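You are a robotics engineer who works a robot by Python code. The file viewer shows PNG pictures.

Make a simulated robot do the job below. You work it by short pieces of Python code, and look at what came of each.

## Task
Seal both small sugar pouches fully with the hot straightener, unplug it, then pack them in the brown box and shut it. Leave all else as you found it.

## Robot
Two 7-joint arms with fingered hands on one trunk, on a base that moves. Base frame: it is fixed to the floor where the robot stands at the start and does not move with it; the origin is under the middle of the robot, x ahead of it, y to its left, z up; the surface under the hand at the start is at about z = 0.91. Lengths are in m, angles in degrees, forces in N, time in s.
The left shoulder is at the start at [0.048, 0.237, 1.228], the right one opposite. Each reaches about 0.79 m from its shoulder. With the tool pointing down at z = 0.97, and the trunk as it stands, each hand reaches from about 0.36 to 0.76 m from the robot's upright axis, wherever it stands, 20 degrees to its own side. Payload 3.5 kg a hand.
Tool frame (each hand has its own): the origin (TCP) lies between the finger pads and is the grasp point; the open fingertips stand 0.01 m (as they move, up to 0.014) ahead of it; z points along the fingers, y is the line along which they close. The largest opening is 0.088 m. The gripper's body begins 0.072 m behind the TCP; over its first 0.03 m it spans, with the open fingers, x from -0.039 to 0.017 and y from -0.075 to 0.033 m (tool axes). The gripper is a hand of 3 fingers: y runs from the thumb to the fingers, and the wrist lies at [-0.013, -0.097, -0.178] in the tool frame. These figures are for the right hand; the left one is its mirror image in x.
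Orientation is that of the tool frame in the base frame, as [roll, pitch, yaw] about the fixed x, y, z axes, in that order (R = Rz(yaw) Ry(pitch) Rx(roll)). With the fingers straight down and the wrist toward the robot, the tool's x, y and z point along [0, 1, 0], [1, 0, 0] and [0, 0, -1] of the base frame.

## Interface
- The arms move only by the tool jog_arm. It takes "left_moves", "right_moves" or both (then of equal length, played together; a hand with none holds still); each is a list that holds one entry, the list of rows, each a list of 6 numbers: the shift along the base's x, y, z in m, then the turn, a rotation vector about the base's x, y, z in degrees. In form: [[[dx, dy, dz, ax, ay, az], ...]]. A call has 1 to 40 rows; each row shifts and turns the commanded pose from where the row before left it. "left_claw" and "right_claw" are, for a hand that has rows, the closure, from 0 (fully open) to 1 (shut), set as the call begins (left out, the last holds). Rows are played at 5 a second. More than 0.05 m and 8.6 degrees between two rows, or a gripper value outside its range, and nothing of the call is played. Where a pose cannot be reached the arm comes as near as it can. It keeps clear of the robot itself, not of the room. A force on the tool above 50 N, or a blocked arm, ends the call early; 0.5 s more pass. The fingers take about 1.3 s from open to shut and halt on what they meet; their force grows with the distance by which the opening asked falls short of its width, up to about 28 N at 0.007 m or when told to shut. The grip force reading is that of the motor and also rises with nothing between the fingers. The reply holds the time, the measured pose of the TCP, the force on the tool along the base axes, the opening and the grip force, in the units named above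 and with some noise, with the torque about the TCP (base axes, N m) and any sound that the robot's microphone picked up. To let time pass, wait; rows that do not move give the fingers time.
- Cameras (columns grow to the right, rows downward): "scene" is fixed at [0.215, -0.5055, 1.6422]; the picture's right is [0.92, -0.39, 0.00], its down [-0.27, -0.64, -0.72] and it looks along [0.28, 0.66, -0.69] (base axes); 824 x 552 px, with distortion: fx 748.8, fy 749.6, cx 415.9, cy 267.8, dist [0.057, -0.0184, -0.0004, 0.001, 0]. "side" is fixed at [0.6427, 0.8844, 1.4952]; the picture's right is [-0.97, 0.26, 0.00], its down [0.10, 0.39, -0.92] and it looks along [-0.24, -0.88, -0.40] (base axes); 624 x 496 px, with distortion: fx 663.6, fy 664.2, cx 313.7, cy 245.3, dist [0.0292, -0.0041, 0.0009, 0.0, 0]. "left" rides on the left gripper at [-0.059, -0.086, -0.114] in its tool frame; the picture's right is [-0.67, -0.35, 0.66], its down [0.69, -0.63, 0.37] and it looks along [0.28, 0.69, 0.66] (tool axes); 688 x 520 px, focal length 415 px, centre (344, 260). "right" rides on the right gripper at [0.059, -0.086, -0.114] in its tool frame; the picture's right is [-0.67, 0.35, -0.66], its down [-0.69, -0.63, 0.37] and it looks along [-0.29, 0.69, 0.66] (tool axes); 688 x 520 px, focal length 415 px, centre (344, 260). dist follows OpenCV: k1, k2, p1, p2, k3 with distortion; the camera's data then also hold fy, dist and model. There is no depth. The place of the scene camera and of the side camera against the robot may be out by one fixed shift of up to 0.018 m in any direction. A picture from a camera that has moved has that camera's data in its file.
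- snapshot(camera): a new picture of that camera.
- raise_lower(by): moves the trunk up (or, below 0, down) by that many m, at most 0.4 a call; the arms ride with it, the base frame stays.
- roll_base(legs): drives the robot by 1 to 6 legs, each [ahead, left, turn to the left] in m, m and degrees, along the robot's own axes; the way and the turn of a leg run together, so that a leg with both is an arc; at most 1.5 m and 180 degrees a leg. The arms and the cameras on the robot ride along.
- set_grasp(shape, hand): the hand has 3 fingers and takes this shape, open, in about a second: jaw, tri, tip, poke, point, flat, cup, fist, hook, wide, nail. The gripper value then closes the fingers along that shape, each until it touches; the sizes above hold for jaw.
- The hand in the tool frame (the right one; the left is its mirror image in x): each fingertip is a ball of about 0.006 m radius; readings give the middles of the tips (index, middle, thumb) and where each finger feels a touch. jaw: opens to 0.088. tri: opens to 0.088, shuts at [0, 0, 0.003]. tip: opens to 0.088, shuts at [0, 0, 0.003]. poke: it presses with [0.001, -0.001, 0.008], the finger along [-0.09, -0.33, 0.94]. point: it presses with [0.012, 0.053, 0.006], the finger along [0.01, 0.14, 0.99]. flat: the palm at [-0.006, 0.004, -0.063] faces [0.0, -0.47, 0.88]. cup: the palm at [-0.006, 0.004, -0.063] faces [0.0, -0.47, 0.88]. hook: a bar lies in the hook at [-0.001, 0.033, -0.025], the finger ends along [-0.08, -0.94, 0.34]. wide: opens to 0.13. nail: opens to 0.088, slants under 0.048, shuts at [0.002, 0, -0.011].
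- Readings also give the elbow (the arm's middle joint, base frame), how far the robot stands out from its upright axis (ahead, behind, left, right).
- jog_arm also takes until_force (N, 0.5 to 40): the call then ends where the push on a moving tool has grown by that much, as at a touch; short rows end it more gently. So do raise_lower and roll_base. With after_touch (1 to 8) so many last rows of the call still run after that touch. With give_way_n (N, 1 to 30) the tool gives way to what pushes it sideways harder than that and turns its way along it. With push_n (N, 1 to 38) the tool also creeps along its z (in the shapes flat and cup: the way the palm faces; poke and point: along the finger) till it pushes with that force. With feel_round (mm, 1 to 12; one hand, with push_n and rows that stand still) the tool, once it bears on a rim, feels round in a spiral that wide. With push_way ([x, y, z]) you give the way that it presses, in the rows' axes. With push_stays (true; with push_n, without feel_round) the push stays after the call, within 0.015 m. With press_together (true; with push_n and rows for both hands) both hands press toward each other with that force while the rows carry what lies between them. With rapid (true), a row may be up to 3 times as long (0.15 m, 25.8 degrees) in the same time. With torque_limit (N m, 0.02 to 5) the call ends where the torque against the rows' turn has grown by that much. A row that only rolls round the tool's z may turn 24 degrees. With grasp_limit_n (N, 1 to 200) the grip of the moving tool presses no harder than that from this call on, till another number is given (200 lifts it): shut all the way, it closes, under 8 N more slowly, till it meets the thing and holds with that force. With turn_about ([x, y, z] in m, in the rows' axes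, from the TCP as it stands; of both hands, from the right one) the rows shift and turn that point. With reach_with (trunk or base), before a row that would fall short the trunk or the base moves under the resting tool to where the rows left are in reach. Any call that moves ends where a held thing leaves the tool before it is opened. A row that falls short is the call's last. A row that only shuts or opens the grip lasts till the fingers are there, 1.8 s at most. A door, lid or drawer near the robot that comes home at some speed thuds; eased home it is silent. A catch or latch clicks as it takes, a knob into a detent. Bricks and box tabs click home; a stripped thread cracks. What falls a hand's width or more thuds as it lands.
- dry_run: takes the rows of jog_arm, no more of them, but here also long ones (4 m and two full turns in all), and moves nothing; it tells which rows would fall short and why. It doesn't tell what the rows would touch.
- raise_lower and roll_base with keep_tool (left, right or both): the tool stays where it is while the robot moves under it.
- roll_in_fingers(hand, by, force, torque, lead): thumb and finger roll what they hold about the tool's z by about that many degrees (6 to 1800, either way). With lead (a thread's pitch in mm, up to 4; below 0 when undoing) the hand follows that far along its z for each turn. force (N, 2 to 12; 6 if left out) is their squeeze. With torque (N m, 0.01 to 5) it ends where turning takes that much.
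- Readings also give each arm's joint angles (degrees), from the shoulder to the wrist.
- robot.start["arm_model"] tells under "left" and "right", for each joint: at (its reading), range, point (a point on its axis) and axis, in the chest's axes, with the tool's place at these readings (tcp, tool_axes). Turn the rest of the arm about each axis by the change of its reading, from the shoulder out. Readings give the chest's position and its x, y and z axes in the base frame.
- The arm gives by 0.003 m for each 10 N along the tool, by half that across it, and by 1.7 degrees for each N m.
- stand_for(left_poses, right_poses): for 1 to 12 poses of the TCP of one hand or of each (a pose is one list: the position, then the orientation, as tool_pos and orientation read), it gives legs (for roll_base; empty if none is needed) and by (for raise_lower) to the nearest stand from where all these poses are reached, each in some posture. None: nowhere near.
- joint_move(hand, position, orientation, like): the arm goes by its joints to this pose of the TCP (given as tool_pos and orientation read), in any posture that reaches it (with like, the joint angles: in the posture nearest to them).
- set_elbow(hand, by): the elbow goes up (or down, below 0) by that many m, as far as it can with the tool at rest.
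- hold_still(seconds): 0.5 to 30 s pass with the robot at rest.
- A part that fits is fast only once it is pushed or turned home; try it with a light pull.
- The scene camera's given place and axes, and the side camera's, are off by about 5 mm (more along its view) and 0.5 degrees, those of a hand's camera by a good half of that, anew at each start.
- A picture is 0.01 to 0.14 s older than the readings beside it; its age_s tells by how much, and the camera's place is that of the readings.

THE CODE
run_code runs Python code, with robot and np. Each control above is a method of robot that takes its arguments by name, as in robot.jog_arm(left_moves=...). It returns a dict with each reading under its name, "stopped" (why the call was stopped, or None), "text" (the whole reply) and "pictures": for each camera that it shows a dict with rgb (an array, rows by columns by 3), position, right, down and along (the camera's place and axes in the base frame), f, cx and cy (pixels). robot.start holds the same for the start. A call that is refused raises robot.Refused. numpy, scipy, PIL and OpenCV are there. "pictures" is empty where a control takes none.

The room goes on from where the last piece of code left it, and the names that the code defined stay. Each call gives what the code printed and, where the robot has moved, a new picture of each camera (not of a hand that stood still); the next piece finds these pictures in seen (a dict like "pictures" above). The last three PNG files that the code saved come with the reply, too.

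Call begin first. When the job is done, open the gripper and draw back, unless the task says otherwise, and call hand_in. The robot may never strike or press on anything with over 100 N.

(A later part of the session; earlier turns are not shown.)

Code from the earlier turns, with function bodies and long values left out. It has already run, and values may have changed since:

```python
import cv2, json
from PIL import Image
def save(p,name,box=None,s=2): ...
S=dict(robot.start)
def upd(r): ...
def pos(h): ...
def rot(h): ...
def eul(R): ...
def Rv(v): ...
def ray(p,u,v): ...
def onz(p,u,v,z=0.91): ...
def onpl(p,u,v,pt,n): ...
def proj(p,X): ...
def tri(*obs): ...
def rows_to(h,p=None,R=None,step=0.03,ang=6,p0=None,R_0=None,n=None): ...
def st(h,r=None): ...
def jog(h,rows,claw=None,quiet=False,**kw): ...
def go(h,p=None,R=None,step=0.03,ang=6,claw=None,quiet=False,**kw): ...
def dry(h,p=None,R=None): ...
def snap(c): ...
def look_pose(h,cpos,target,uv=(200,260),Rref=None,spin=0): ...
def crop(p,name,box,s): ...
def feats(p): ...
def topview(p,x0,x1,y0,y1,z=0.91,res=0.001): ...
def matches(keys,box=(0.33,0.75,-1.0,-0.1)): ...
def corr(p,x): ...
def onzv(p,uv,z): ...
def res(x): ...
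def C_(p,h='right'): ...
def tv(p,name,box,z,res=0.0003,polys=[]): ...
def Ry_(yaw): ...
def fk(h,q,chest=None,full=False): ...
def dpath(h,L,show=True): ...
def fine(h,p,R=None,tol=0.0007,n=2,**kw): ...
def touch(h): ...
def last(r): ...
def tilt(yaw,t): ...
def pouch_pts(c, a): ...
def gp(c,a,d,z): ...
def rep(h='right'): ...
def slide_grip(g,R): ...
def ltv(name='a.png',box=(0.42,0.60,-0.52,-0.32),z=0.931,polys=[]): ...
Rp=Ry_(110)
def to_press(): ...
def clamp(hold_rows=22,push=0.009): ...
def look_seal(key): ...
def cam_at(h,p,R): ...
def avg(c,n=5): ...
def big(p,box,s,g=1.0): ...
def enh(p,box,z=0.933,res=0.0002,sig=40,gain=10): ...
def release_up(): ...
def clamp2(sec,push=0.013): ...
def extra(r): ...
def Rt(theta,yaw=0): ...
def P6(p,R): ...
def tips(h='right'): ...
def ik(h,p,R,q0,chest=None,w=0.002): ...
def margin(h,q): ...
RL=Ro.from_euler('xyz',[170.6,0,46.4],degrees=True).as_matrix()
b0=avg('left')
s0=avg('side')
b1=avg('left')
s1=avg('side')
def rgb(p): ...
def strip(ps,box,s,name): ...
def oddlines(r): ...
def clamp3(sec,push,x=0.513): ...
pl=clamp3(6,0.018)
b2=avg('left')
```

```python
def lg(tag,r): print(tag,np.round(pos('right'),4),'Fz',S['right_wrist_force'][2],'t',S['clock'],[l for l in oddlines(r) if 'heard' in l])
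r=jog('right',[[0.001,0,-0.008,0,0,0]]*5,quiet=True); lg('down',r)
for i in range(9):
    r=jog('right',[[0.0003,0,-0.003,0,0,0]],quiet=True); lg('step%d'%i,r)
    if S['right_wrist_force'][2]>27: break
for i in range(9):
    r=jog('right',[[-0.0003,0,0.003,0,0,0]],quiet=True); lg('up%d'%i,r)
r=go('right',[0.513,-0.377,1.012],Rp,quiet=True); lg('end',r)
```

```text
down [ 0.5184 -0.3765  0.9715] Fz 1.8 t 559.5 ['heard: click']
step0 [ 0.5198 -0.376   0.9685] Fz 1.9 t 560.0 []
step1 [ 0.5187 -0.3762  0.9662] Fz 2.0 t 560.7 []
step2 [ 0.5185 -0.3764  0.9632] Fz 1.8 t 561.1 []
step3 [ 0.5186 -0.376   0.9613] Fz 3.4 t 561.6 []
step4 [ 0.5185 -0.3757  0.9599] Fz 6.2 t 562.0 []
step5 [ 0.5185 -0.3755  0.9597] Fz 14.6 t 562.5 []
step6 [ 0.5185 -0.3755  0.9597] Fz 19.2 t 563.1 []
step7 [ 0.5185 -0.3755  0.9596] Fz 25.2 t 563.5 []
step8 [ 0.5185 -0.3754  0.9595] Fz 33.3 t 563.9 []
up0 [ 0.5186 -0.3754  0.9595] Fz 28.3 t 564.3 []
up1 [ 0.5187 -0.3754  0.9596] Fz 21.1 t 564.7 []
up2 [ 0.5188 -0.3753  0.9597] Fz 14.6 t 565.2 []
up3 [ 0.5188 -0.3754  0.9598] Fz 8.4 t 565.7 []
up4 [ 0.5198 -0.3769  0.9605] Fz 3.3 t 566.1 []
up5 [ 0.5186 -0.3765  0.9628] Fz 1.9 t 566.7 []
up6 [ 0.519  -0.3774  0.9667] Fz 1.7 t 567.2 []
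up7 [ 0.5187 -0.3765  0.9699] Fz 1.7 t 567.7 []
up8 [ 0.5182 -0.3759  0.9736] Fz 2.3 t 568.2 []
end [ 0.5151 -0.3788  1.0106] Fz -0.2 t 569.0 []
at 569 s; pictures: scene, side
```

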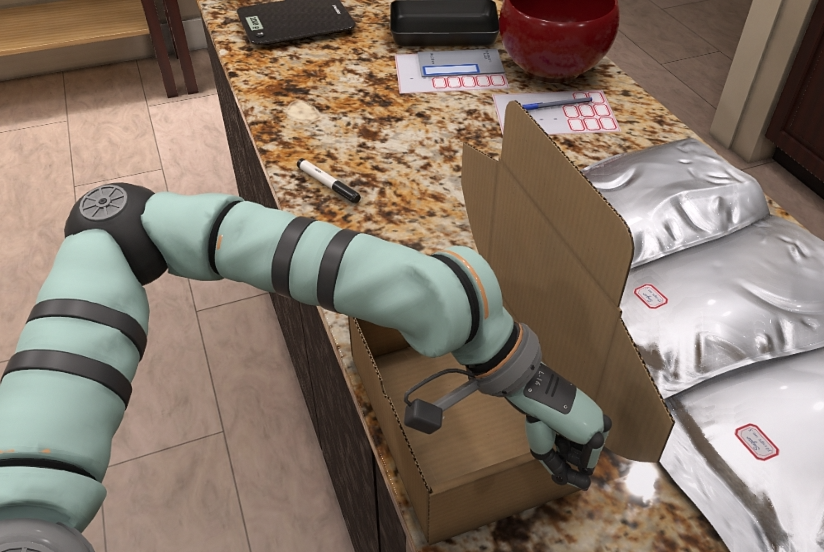

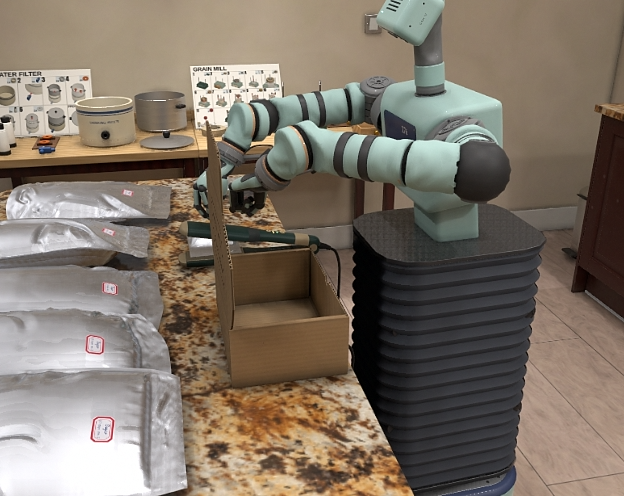

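```python
go('left',[0.425,-0.227,1.062],RL,step=0.015,until_force=4)
fine('right',[0.513,-0.377,1.012],Rp,n=1)
b0=avg('left')
r=jog('right',[[0.001,0,-0.008,0,0,0]]*5,quiet=True); lg('down',r)
r=jog('right',[[0.0004,0,-0.004,0,0,0]]*8,until_force=6,quiet=True); lg('touch',r)
r=jog('right',[[0,0,-0.006,0,0,0]]*2+[[0]*6]*2,quiet=True); lg('push',r)
L=[snap('left')]
for i in range(4):
    r=upd(robot.hold_still(seconds=2.5)); lg('hold',r); L.append(snap('left'))
r=jog('right',[[-0.001,0,0.012,0,0,0]]*6,quiet=True); lg('up',r)
fine('right',[0.513,-0.377,1.012],Rp,n=1)
b1=avg('left')
strip([b0]+L[::2]+[b1],(300,70,688,230),2,'a.png')
```

```text
left pos [ 0.4237 -0.2267  1.0616] ori [170.5, 0.0, 46.4] F [0.0, -0.3, 0.6] T [0.02, 0.0, 0.01] gap 0.0001 grip 0.0 t 571.5 stop None
right pos [ 0.5118 -0.3773  1.0116] ori [-179.8, 0.2, 110.4] F [0.9, -0.6, -0.2] T [0.0, -0.01, 0.01] gap 0.0002 grip 10.1 t 572.3 stop None
down [ 0.5161 -0.3772  0.9728] Fz 2.8 t 573.7 ['heard: click']
touch [ 0.5174 -0.3767  0.9606] Fz 3.6 t 575.2 []
push [ 0.517  -0.3756  0.9606] Fz 26.7 t 576.1 []
hold [ 0.517  -0.3756  0.9606] Fz 24.8 t 578.6 []
hold [ 0.517  -0.3756  0.9606] Fz 24.6 t 581.1 []
hold [ 0.517  -0.3756  0.9606] Fz 24.8 t 583.6 []
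hold [ 0.517  -0.3756  0.9606] Fz 25.1 t 586.1 []
up [ 0.5133 -0.3765  1.0199] Fz -0.1 t 587.9 []
right pos [ 0.512  -0.3769  1.011 ] ori [-179.9, -0.1, 109.8] F [-0.3, 0.5, 0.0] T [-0.01, -0.02, 0.0] gap 0.0002 grip 10.0 t 588.6 stop None
at 589 s; pictures: scene, right, left, side, a.png
```

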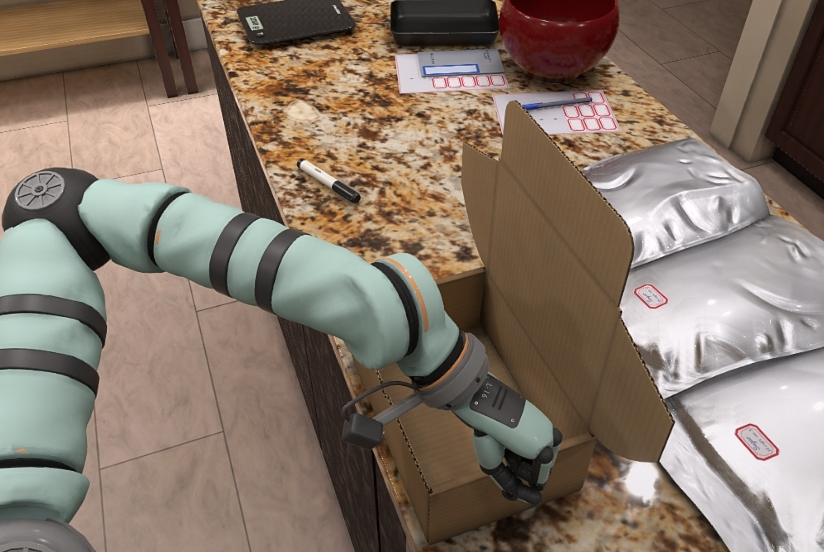

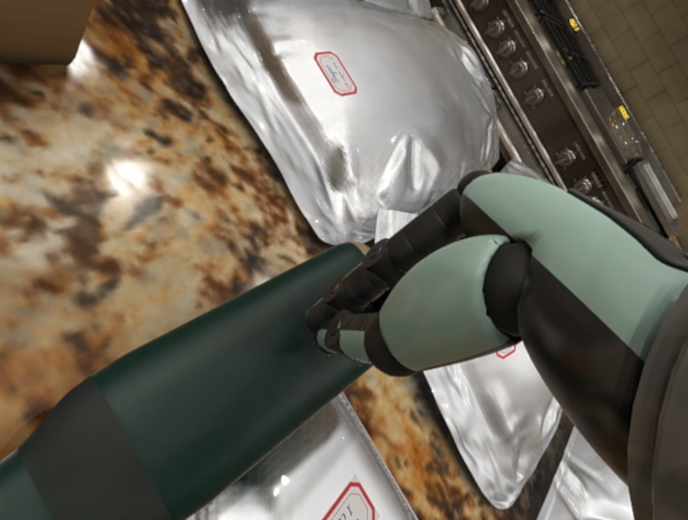

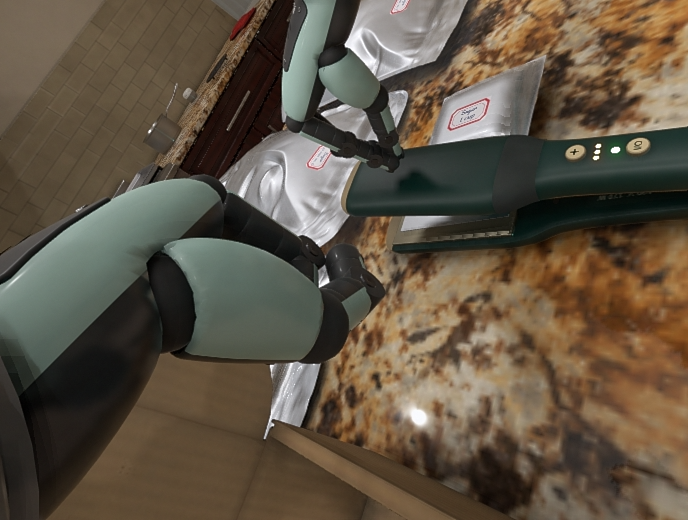

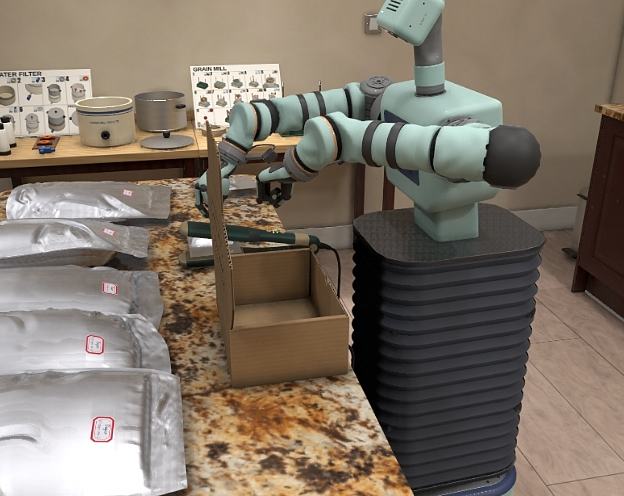

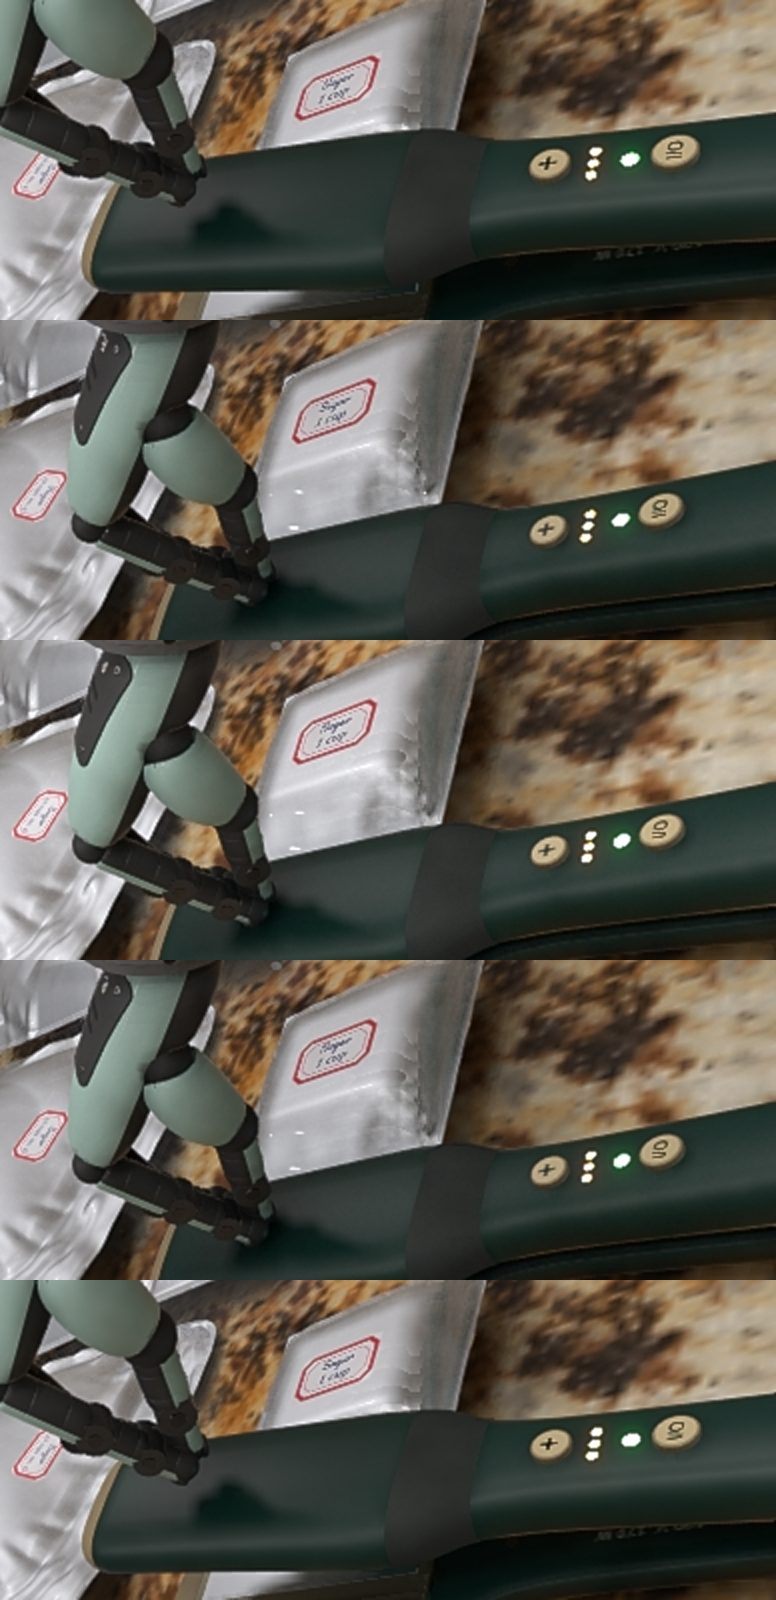

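```python
go('left',[0.473,-0.227,1.051],RL,step=0.015,until_force=4)
def regrip(y,x=0.5116):
    go('right',[pos('right')[0],pos('right')[1],1.035],quiet=True)
    go('right',[x,y,1.035],tilt(88,-2),quiet=True)
    upd(robot.set_grasp(shape='wide',hand='right'))
    slide_grip([x,y,0.922],tilt(88,-2))
regrip(-0.467)
p0=ltv('b.png')
r=jog('right',[[0.0001,0.002,0.0004,0,0,0]]*4,until_force=2.5)
p1=ltv('a.png')
```

```text
left pos [ 0.4729 -0.2284  1.053 ] ori [170.6, 0.0, 46.5] F [-0.5, -0.4, 1.5] T [0.01, -0.02, 0.02] gap 0.0001 grip 0.0 t 590.9 stop None
right pos [ 0.5127 -0.467   0.944 ] ori [177.8, -0.2, 87.7] F [0.6, -0.8, 0.0] T [0.0, 0.01, -0.03] gap 0.1293 grip 0.0 t 596.2 stop None
right pos [ 0.5106 -0.4668  0.9231] ori [177.8, -0.2, 87.7] F [-0.3, 0.4, 0.6] T [-0.02, 0.0, 0.02] gap 0.1293 grip 0.0 t 597.6 stop None
right pos [ 0.5114 -0.468   0.9243] ori [177.9, 0.3, 87.7] F [-0.7, -0.7, 2.0] T [0.0, -0.03, 0.05] gap 0.1043 grip 7.8 t 602.2 stop None
    [0.03, -0.14, 1.55] [[0.0053, 0.0564, -0.0028], [-0.0094, 0.0563, 0.0003], [0.0003, -0.057, -0.0033]] [[0.0054, 0.0531, -0.0069], [-0.0093, 0.0535, -0.0064], [0.0008, -0.052, -0.0103]]
right pos [ 0.5123 -0.4604  0.924 ] ori [177.9, 0.3, 87.6] F [-0.1, -0.6, -0.9] T [0.0, -0.06, -0.04] gap 0.1021 grip 7.9 t 603.5 stop None
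at 604 s; pictures: scene, right, left, side, b.png, a.png
```

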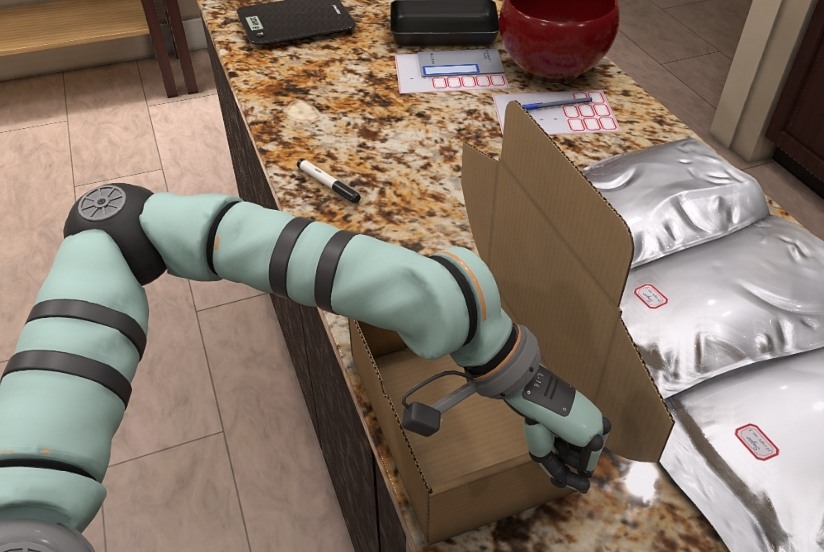

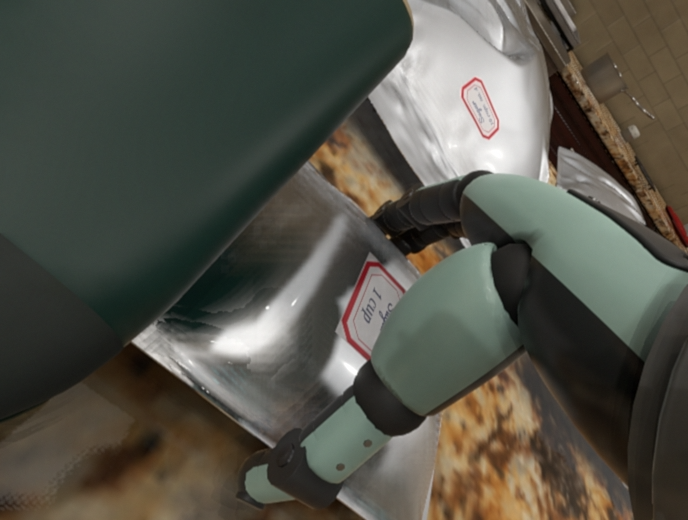

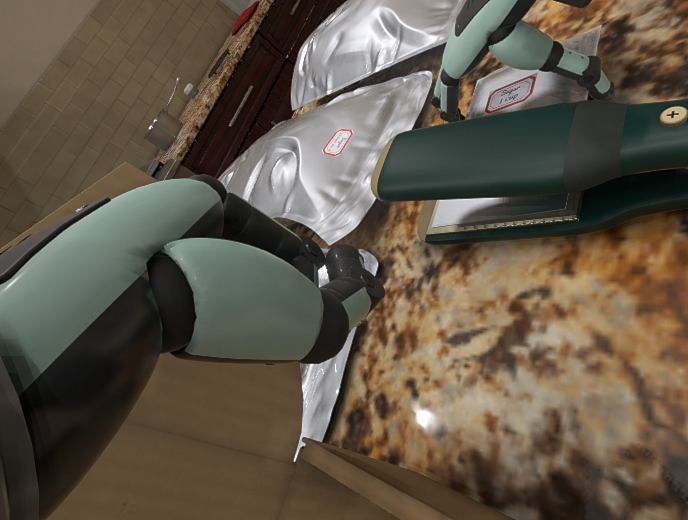

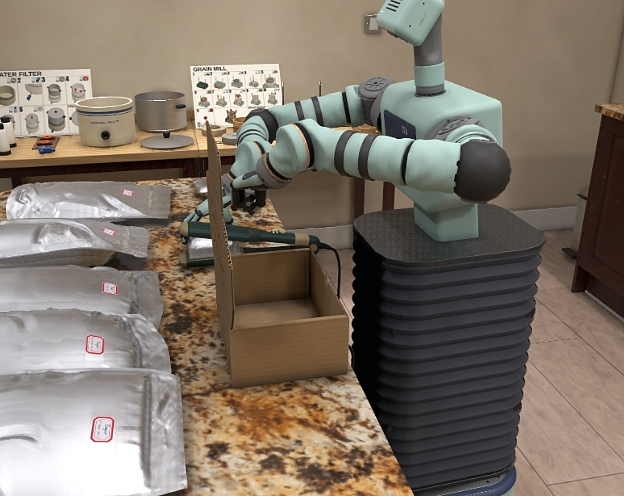

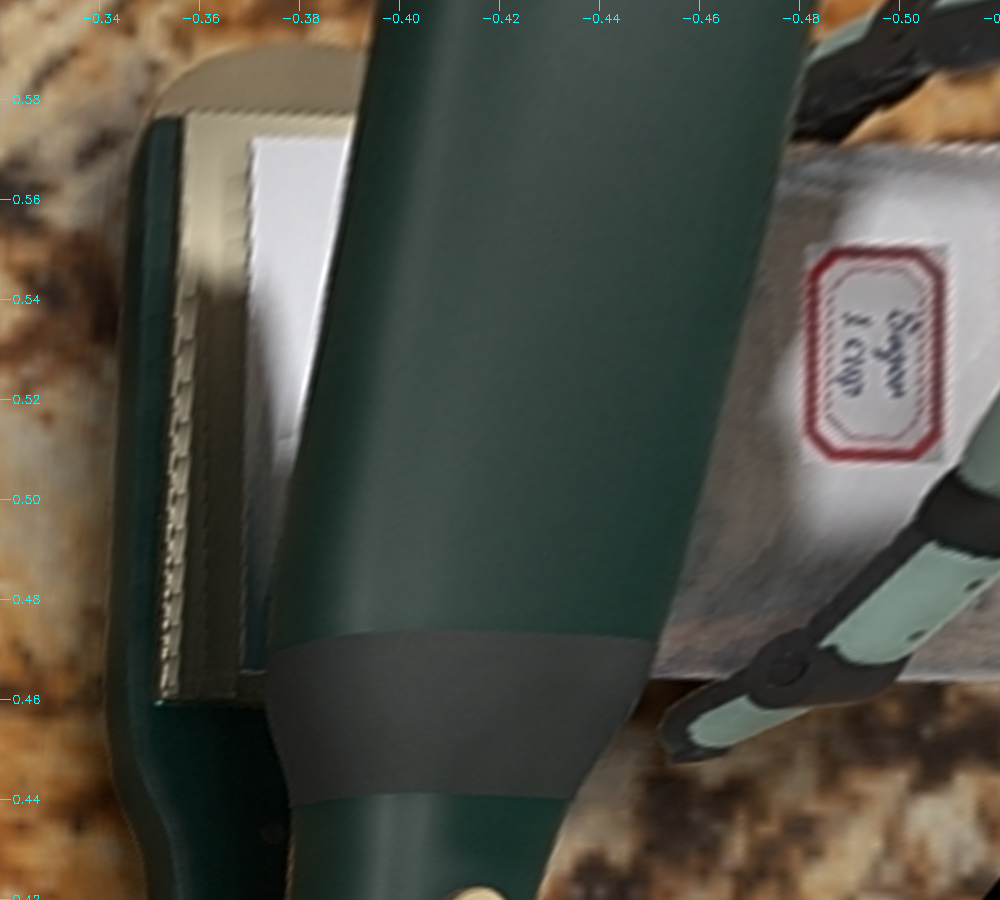

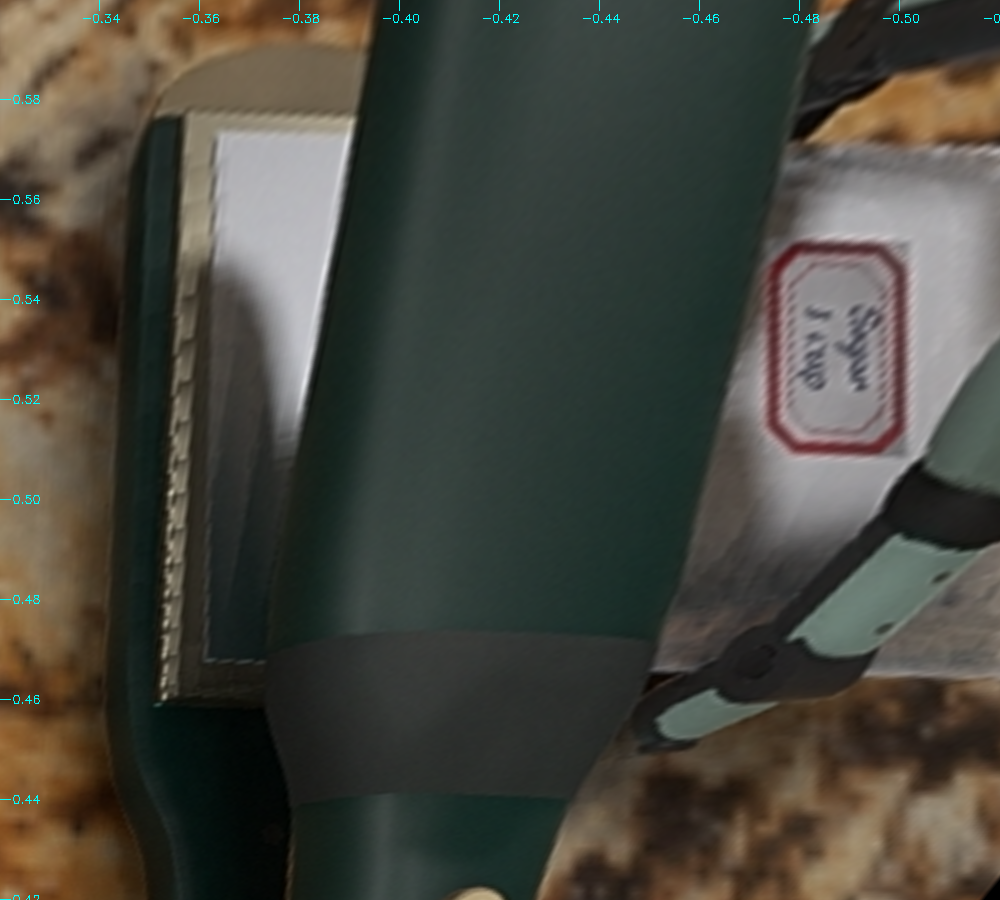

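```python
jog('right',[[-0.002,0.0,-0.001,0,0,0],[0]*6])
release_up(); to_press()
b0=avg('left'); ltv('b.png')
pl=clamp3(6,0.013)
b1=avg('left')
strip([b0,pl,b1],(400,150,640,250),5,'a.png')
```

```text
right pos [ 0.5108 -0.4597  0.9235] ori [177.9, 0.3, 87.6] F [0.6, 0.4, -0.2] T [-0.01, -0.1, -0.01] gap 0.1021 grip 8.3 t 604.0 stop None
right pos [ 0.5104 -0.4584  1.0381] ori [178.0, 0.3, 87.8] F [-0.5, -0.3, -0.5] T [-0.01, 0.02, 0.01] gap 0.1257 grip 0.0 t 608.1 stop None
right pos [ 0.5127 -0.3753  1.0124] ori [179.9, -0.2, 110.1] F [0.2, -0.7, 0.4] T [0.01, 0.01, -0.03] gap 0.0002 grip 10.4 t 615.8 stop None
right pos [ 0.5192 -0.3799  0.959 ] ori [179.8, 0.1, 110.2] F [0.3, -0.7, 29.3] T [-0.08, 0.06, -0.01] gap 0.0002 grip 9.5 t 620.5 stop None
[-0.3, -0.1, 27.1]
clamped about 6.3 ['heard: click']
right pos [ 0.5121 -0.3752  1.0124] ori [-179.7, 0.1, 110.0] F [0.3, -1.0, 0.2] T [0.01, 0.0, 0.01] gap 0.0002 grip 9.8 t 627.7 stop None
at 628 s; pictures: scene, right, side, b.png, a.png
```

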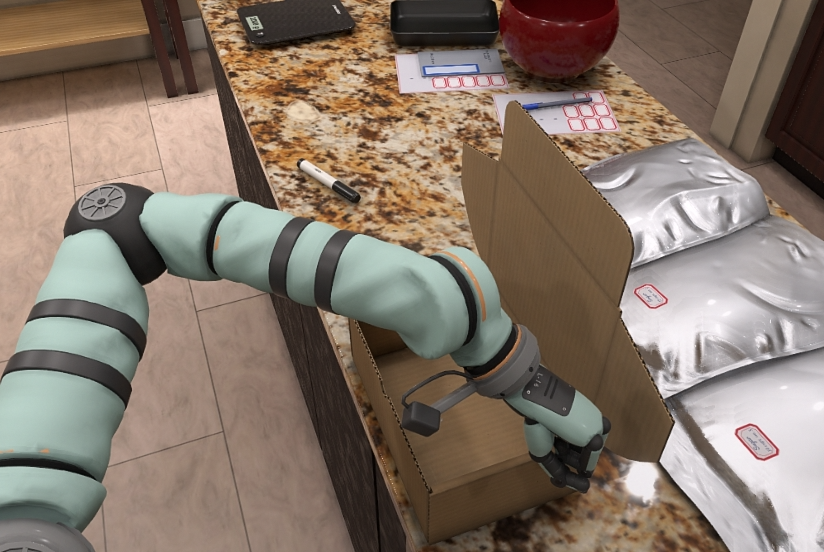

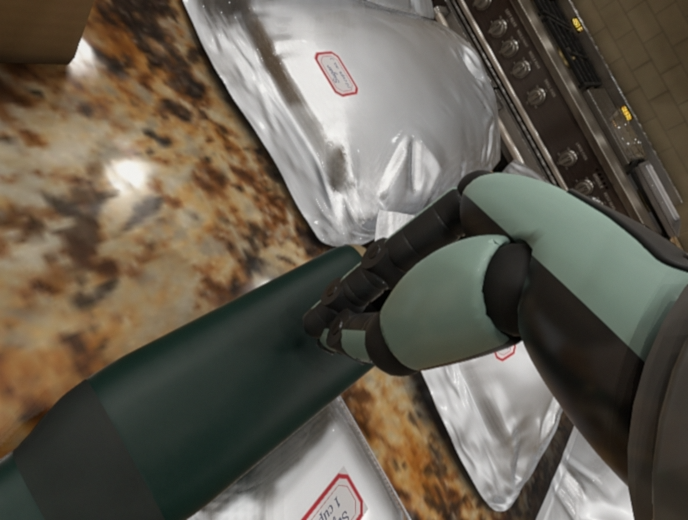

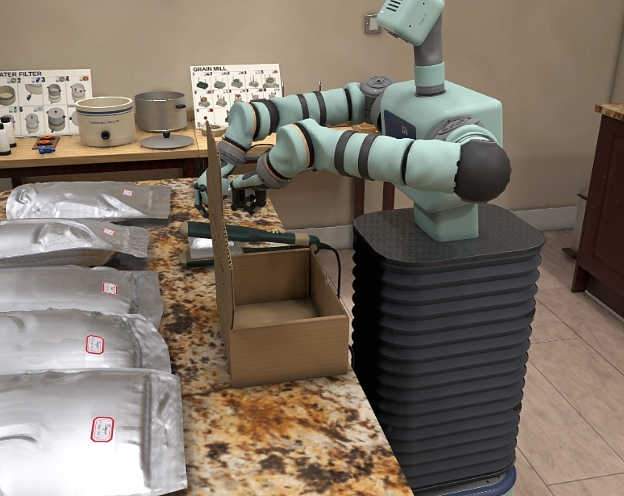

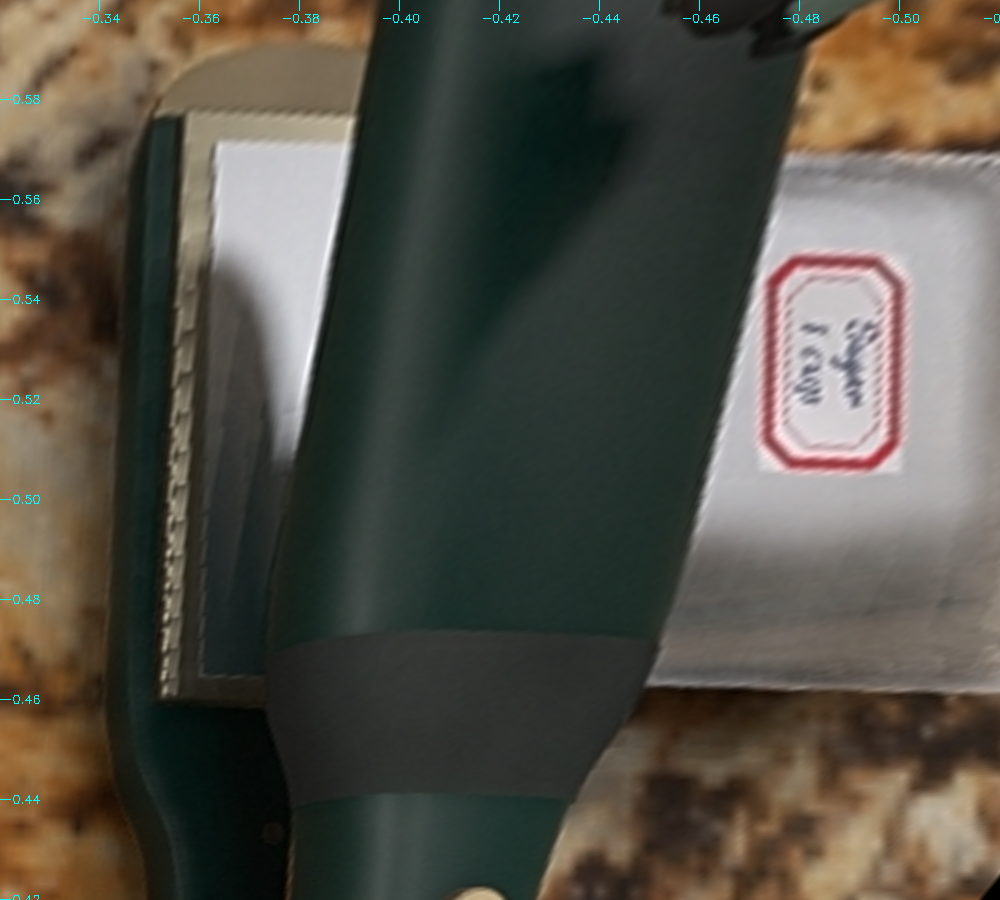

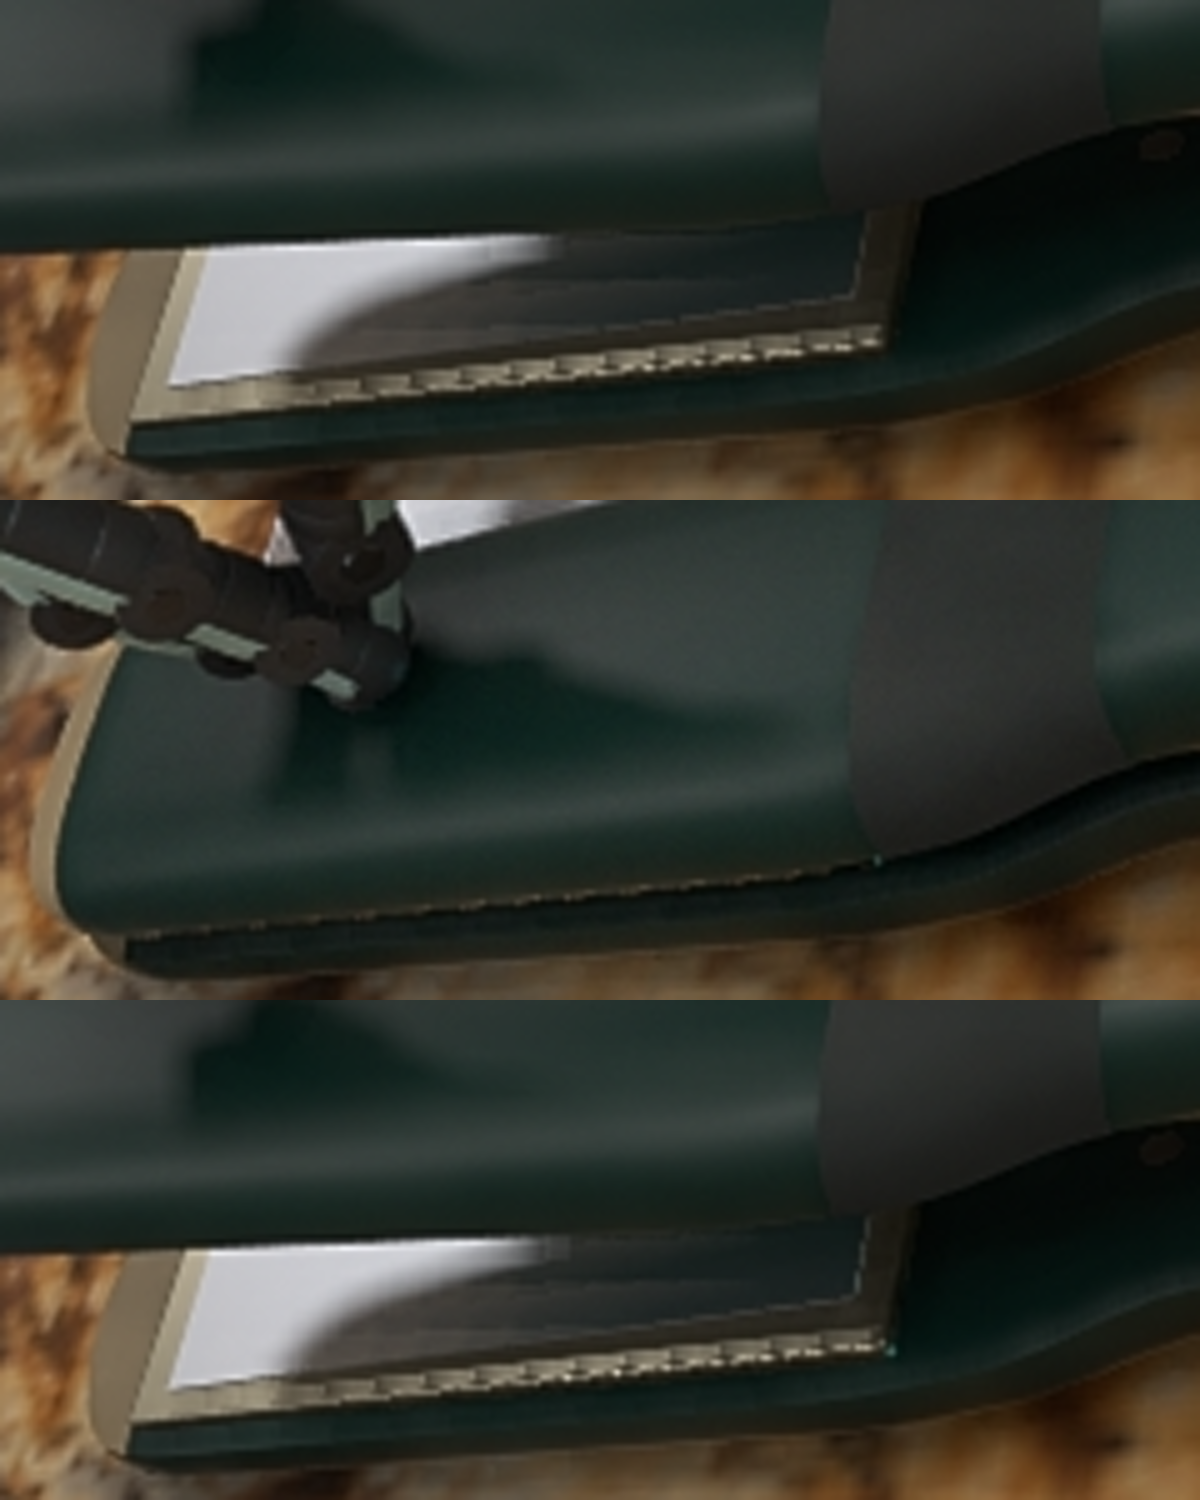

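```python
go('right',[0.50,-0.39,1.04],Rp,quiet=True)
upd(robot.set_grasp(shape='poke',hand='right'))
print(tips('right') if callable(tips) else '')
r=dpath('right',[([0.404,-0.3738,1.03],Ry_(120)),([0.404,-0.3738,0.975],Ry_(120))])
go('left',[0.44,-0.20,1.075],RL,step=0.015,until_force=4)
go('right',[0.404,-0.3738,1.03],Ry_(120)); go('right',[0.404,-0.3738,0.995],Ry_(120),step=0.01); fine('right',[0.404,-0.3738,0.988],Ry_(120))
crop(snap('right'),'a.png',(180,260,400,420),4); save(snap('left'),'b.png',(400,0,688,220),4)
```

```text
[[ 0.5049 -0.388   1.0361]
 [ 0.5004 -0.399   1.0767]
 [ 0.4997 -0.3802  1.0719]]
2 every row is in reach
left pos [ 0.4392 -0.1996  1.0732] ori [170.5, -0.1, 46.5] F [1.0, -0.2, 0.1] T [0.02, 0.04, 0.0] gap 0.0001 grip 0.1 t 632.6 stop None
right pos [ 0.4032 -0.376   1.0305] ori [179.3, 0.1, 119.6] F [0.4, 0.5, 0.0] T [-0.08, 0.02, 0.01] gap 0.0002 grip 0.0 t 633.9 stop None
right pos [ 0.4053 -0.3716  0.9942] ori [-179.6, 0.0, 120.2] F [-0.8, -0.4, -0.2] T [-0.01, -0.03, 0.01] gap 0.0002 grip 0.1 t 635.1 stop None
right pos [ 0.4049 -0.3753  0.9887] ori [179.5, 0.2, 119.8] F [-1.1, 0.2, -0.2] T [0.02, -0.05, 0.03] gap 0.0002 grip 0.1 t 636.1 stop None
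at 636 s; pictures: scene, right, left, side, a.png, b.png
```

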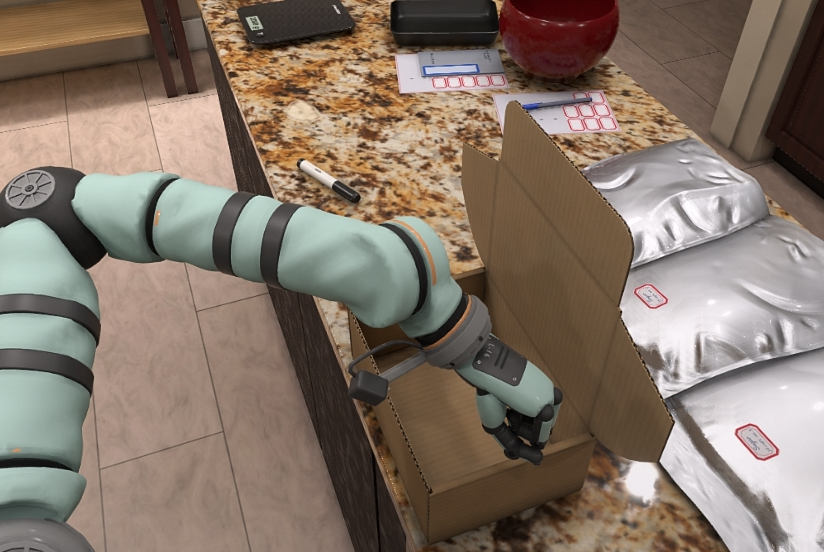

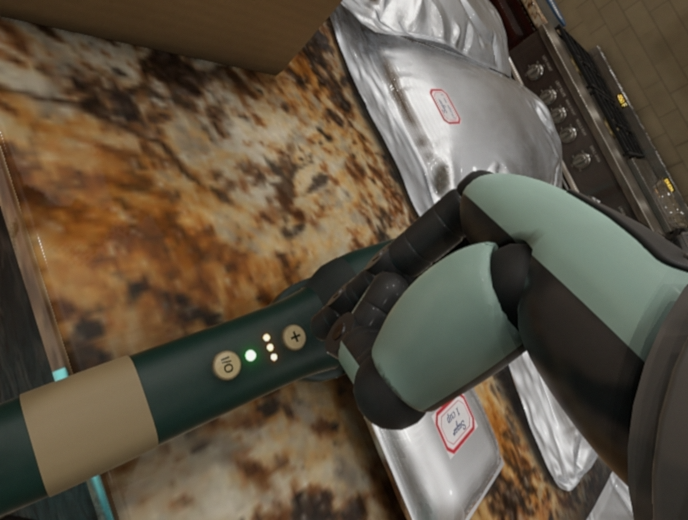

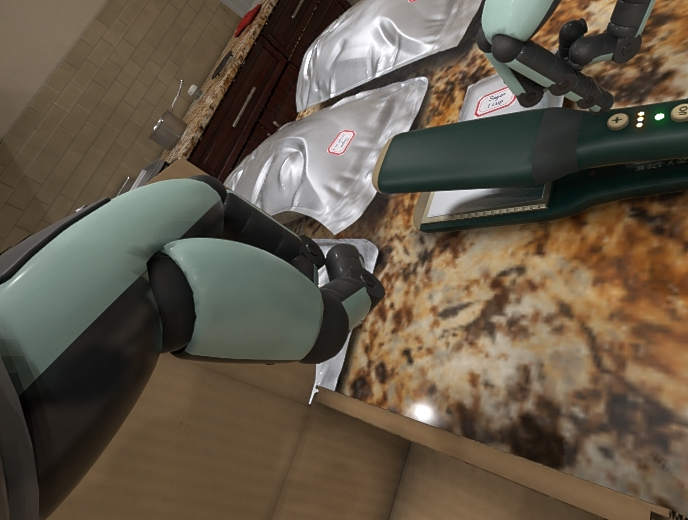

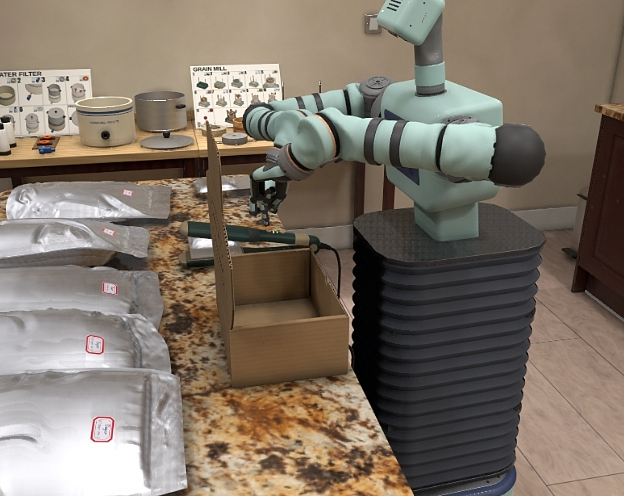

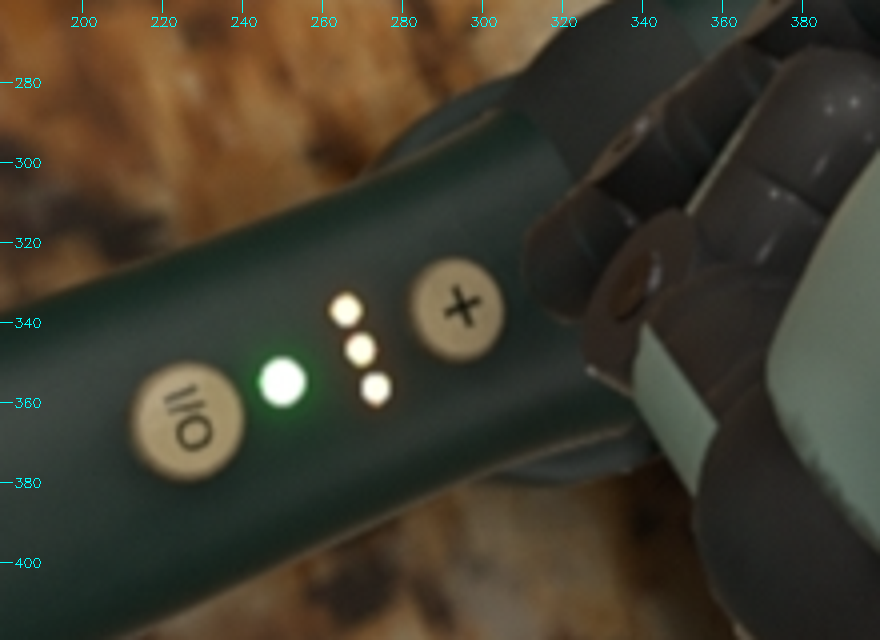

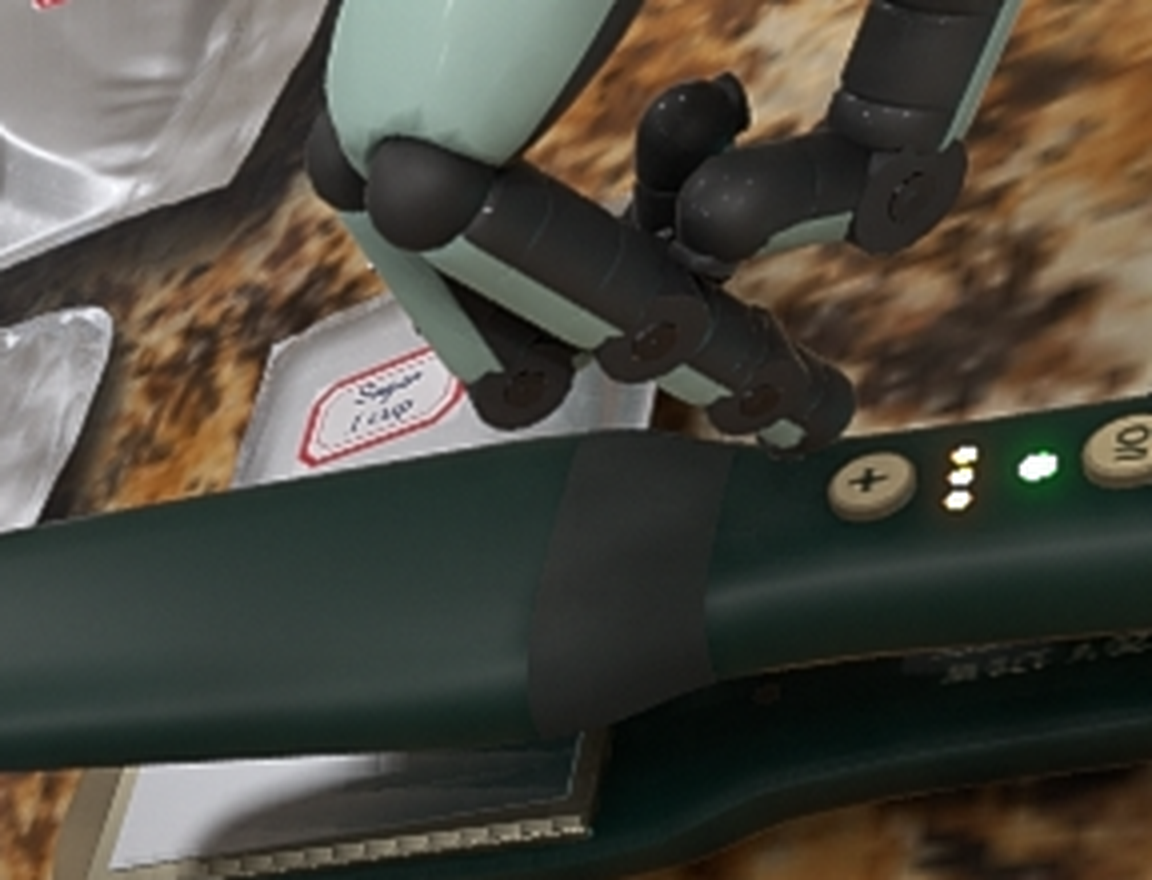

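```python
pr=snap('right'); pl=snap('left')
try: print('button',tri([(C_(pr),(294,336.5)),(pl,(618,121.3))]))
except Exception as e: print(e)
print(tips('right'))
def press_plus():
    fine('right',[0.404,-0.3738,0.988],Ry_(120))
    r=jog('right',[[0.0003,0,-0.002,0,0,0]]*9+[[0,0,0.006,0,0,0]]*3,until_force=3.5,after_touch=3); print(oddlines(r))
    return snap('right')
q1=press_plus()
crop(q1,'a.png',(180,260,400,420),4)
```

```text
not enough values to unpack (expected 3, got 2)
[[ 0.4047 -0.3729  0.9869]
 [ 0.4052 -0.3823  1.029 ]
 [ 0.3995 -0.3721  1.0227]]
right pos [ 0.4048 -0.3738  0.9879] ori [179.9, -0.2, 120.2] F [-0.5, 1.1, -0.5] T [0.0, 0.02, -0.03] gap 0.0002 grip 0.1 t 637.1 stop None
right pos [ 0.4052 -0.375   0.9957] ori [-179.6, 0.0, 119.9] F [0.6, -0.3, -0.7] T [-0.04, -0.04, 0.05] gap 0.0002 grip 0.2 t 640.2 stop None
['a touch in row 8; it went on from row 10', 'heard: click']
at 640 s; pictures: scene, right, side, a.png
```

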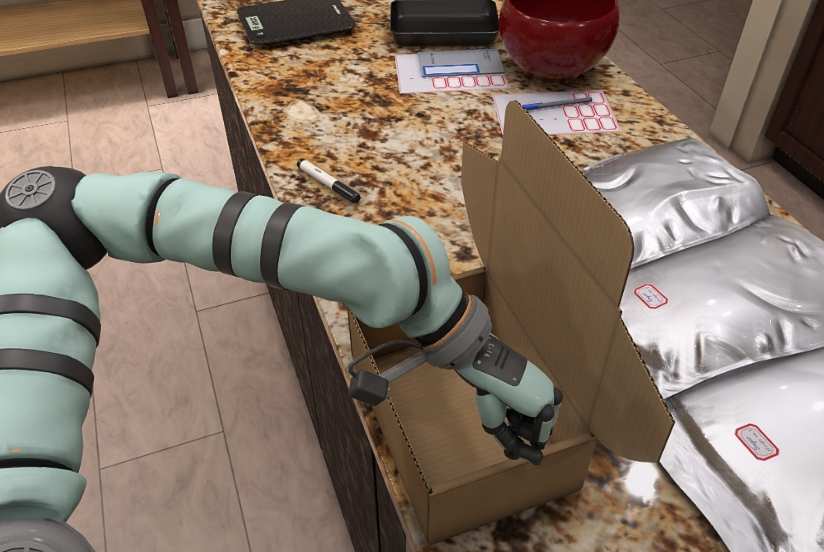

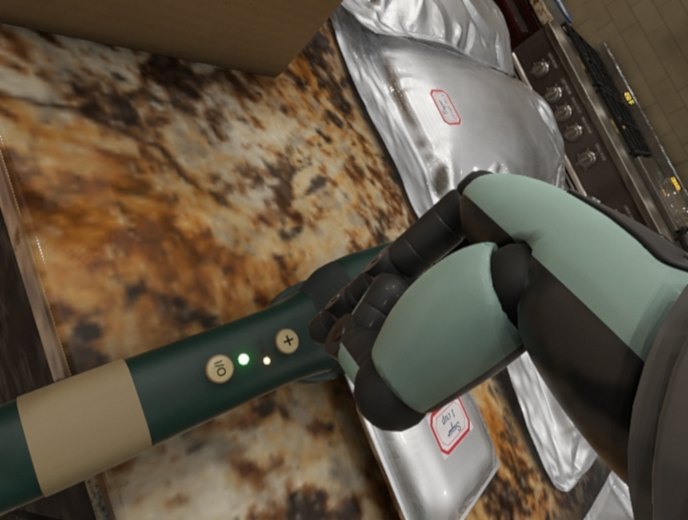

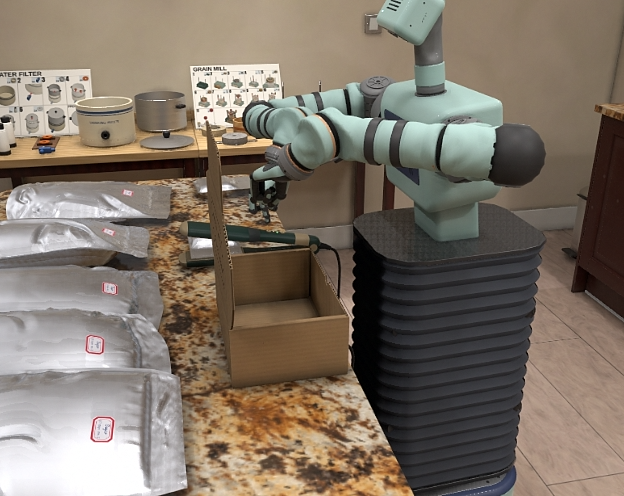

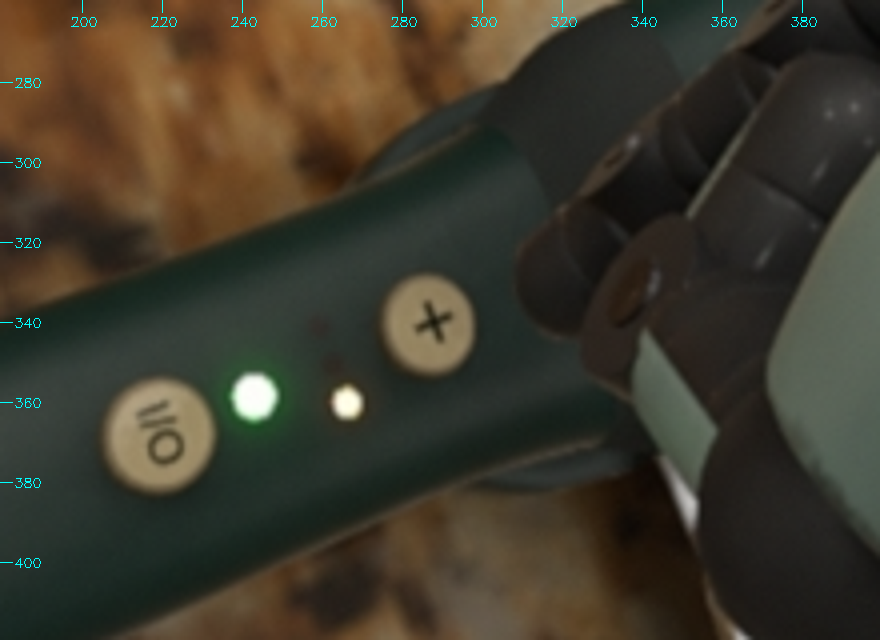

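```python
q2=press_plus()
upd(robot.hold_still(seconds=4)); q3=snap('right')
strip([q2,q3],(180,300,340,400),4,'a.png')
```

```text
right pos [ 0.4055 -0.3717  0.9873] ori [-179.8, -0.2, 120.3] F [0.2, -0.2, -0.2] T [0.04, -0.01, -0.02] gap 0.0002 grip 0.1 t 641.5 stop None
right pos [ 0.4063 -0.3738  0.9928] ori [-179.8, -0.2, 120.3] F [0.5, 0.2, 1.1] T [-0.04, 0.01, 0.03] gap 0.0002 grip 0.0 t 644.8 stop None
['a touch in row 9; it went on from row 10', 'heard: click']
at 649 s; pictures: scene, side, a.png
```

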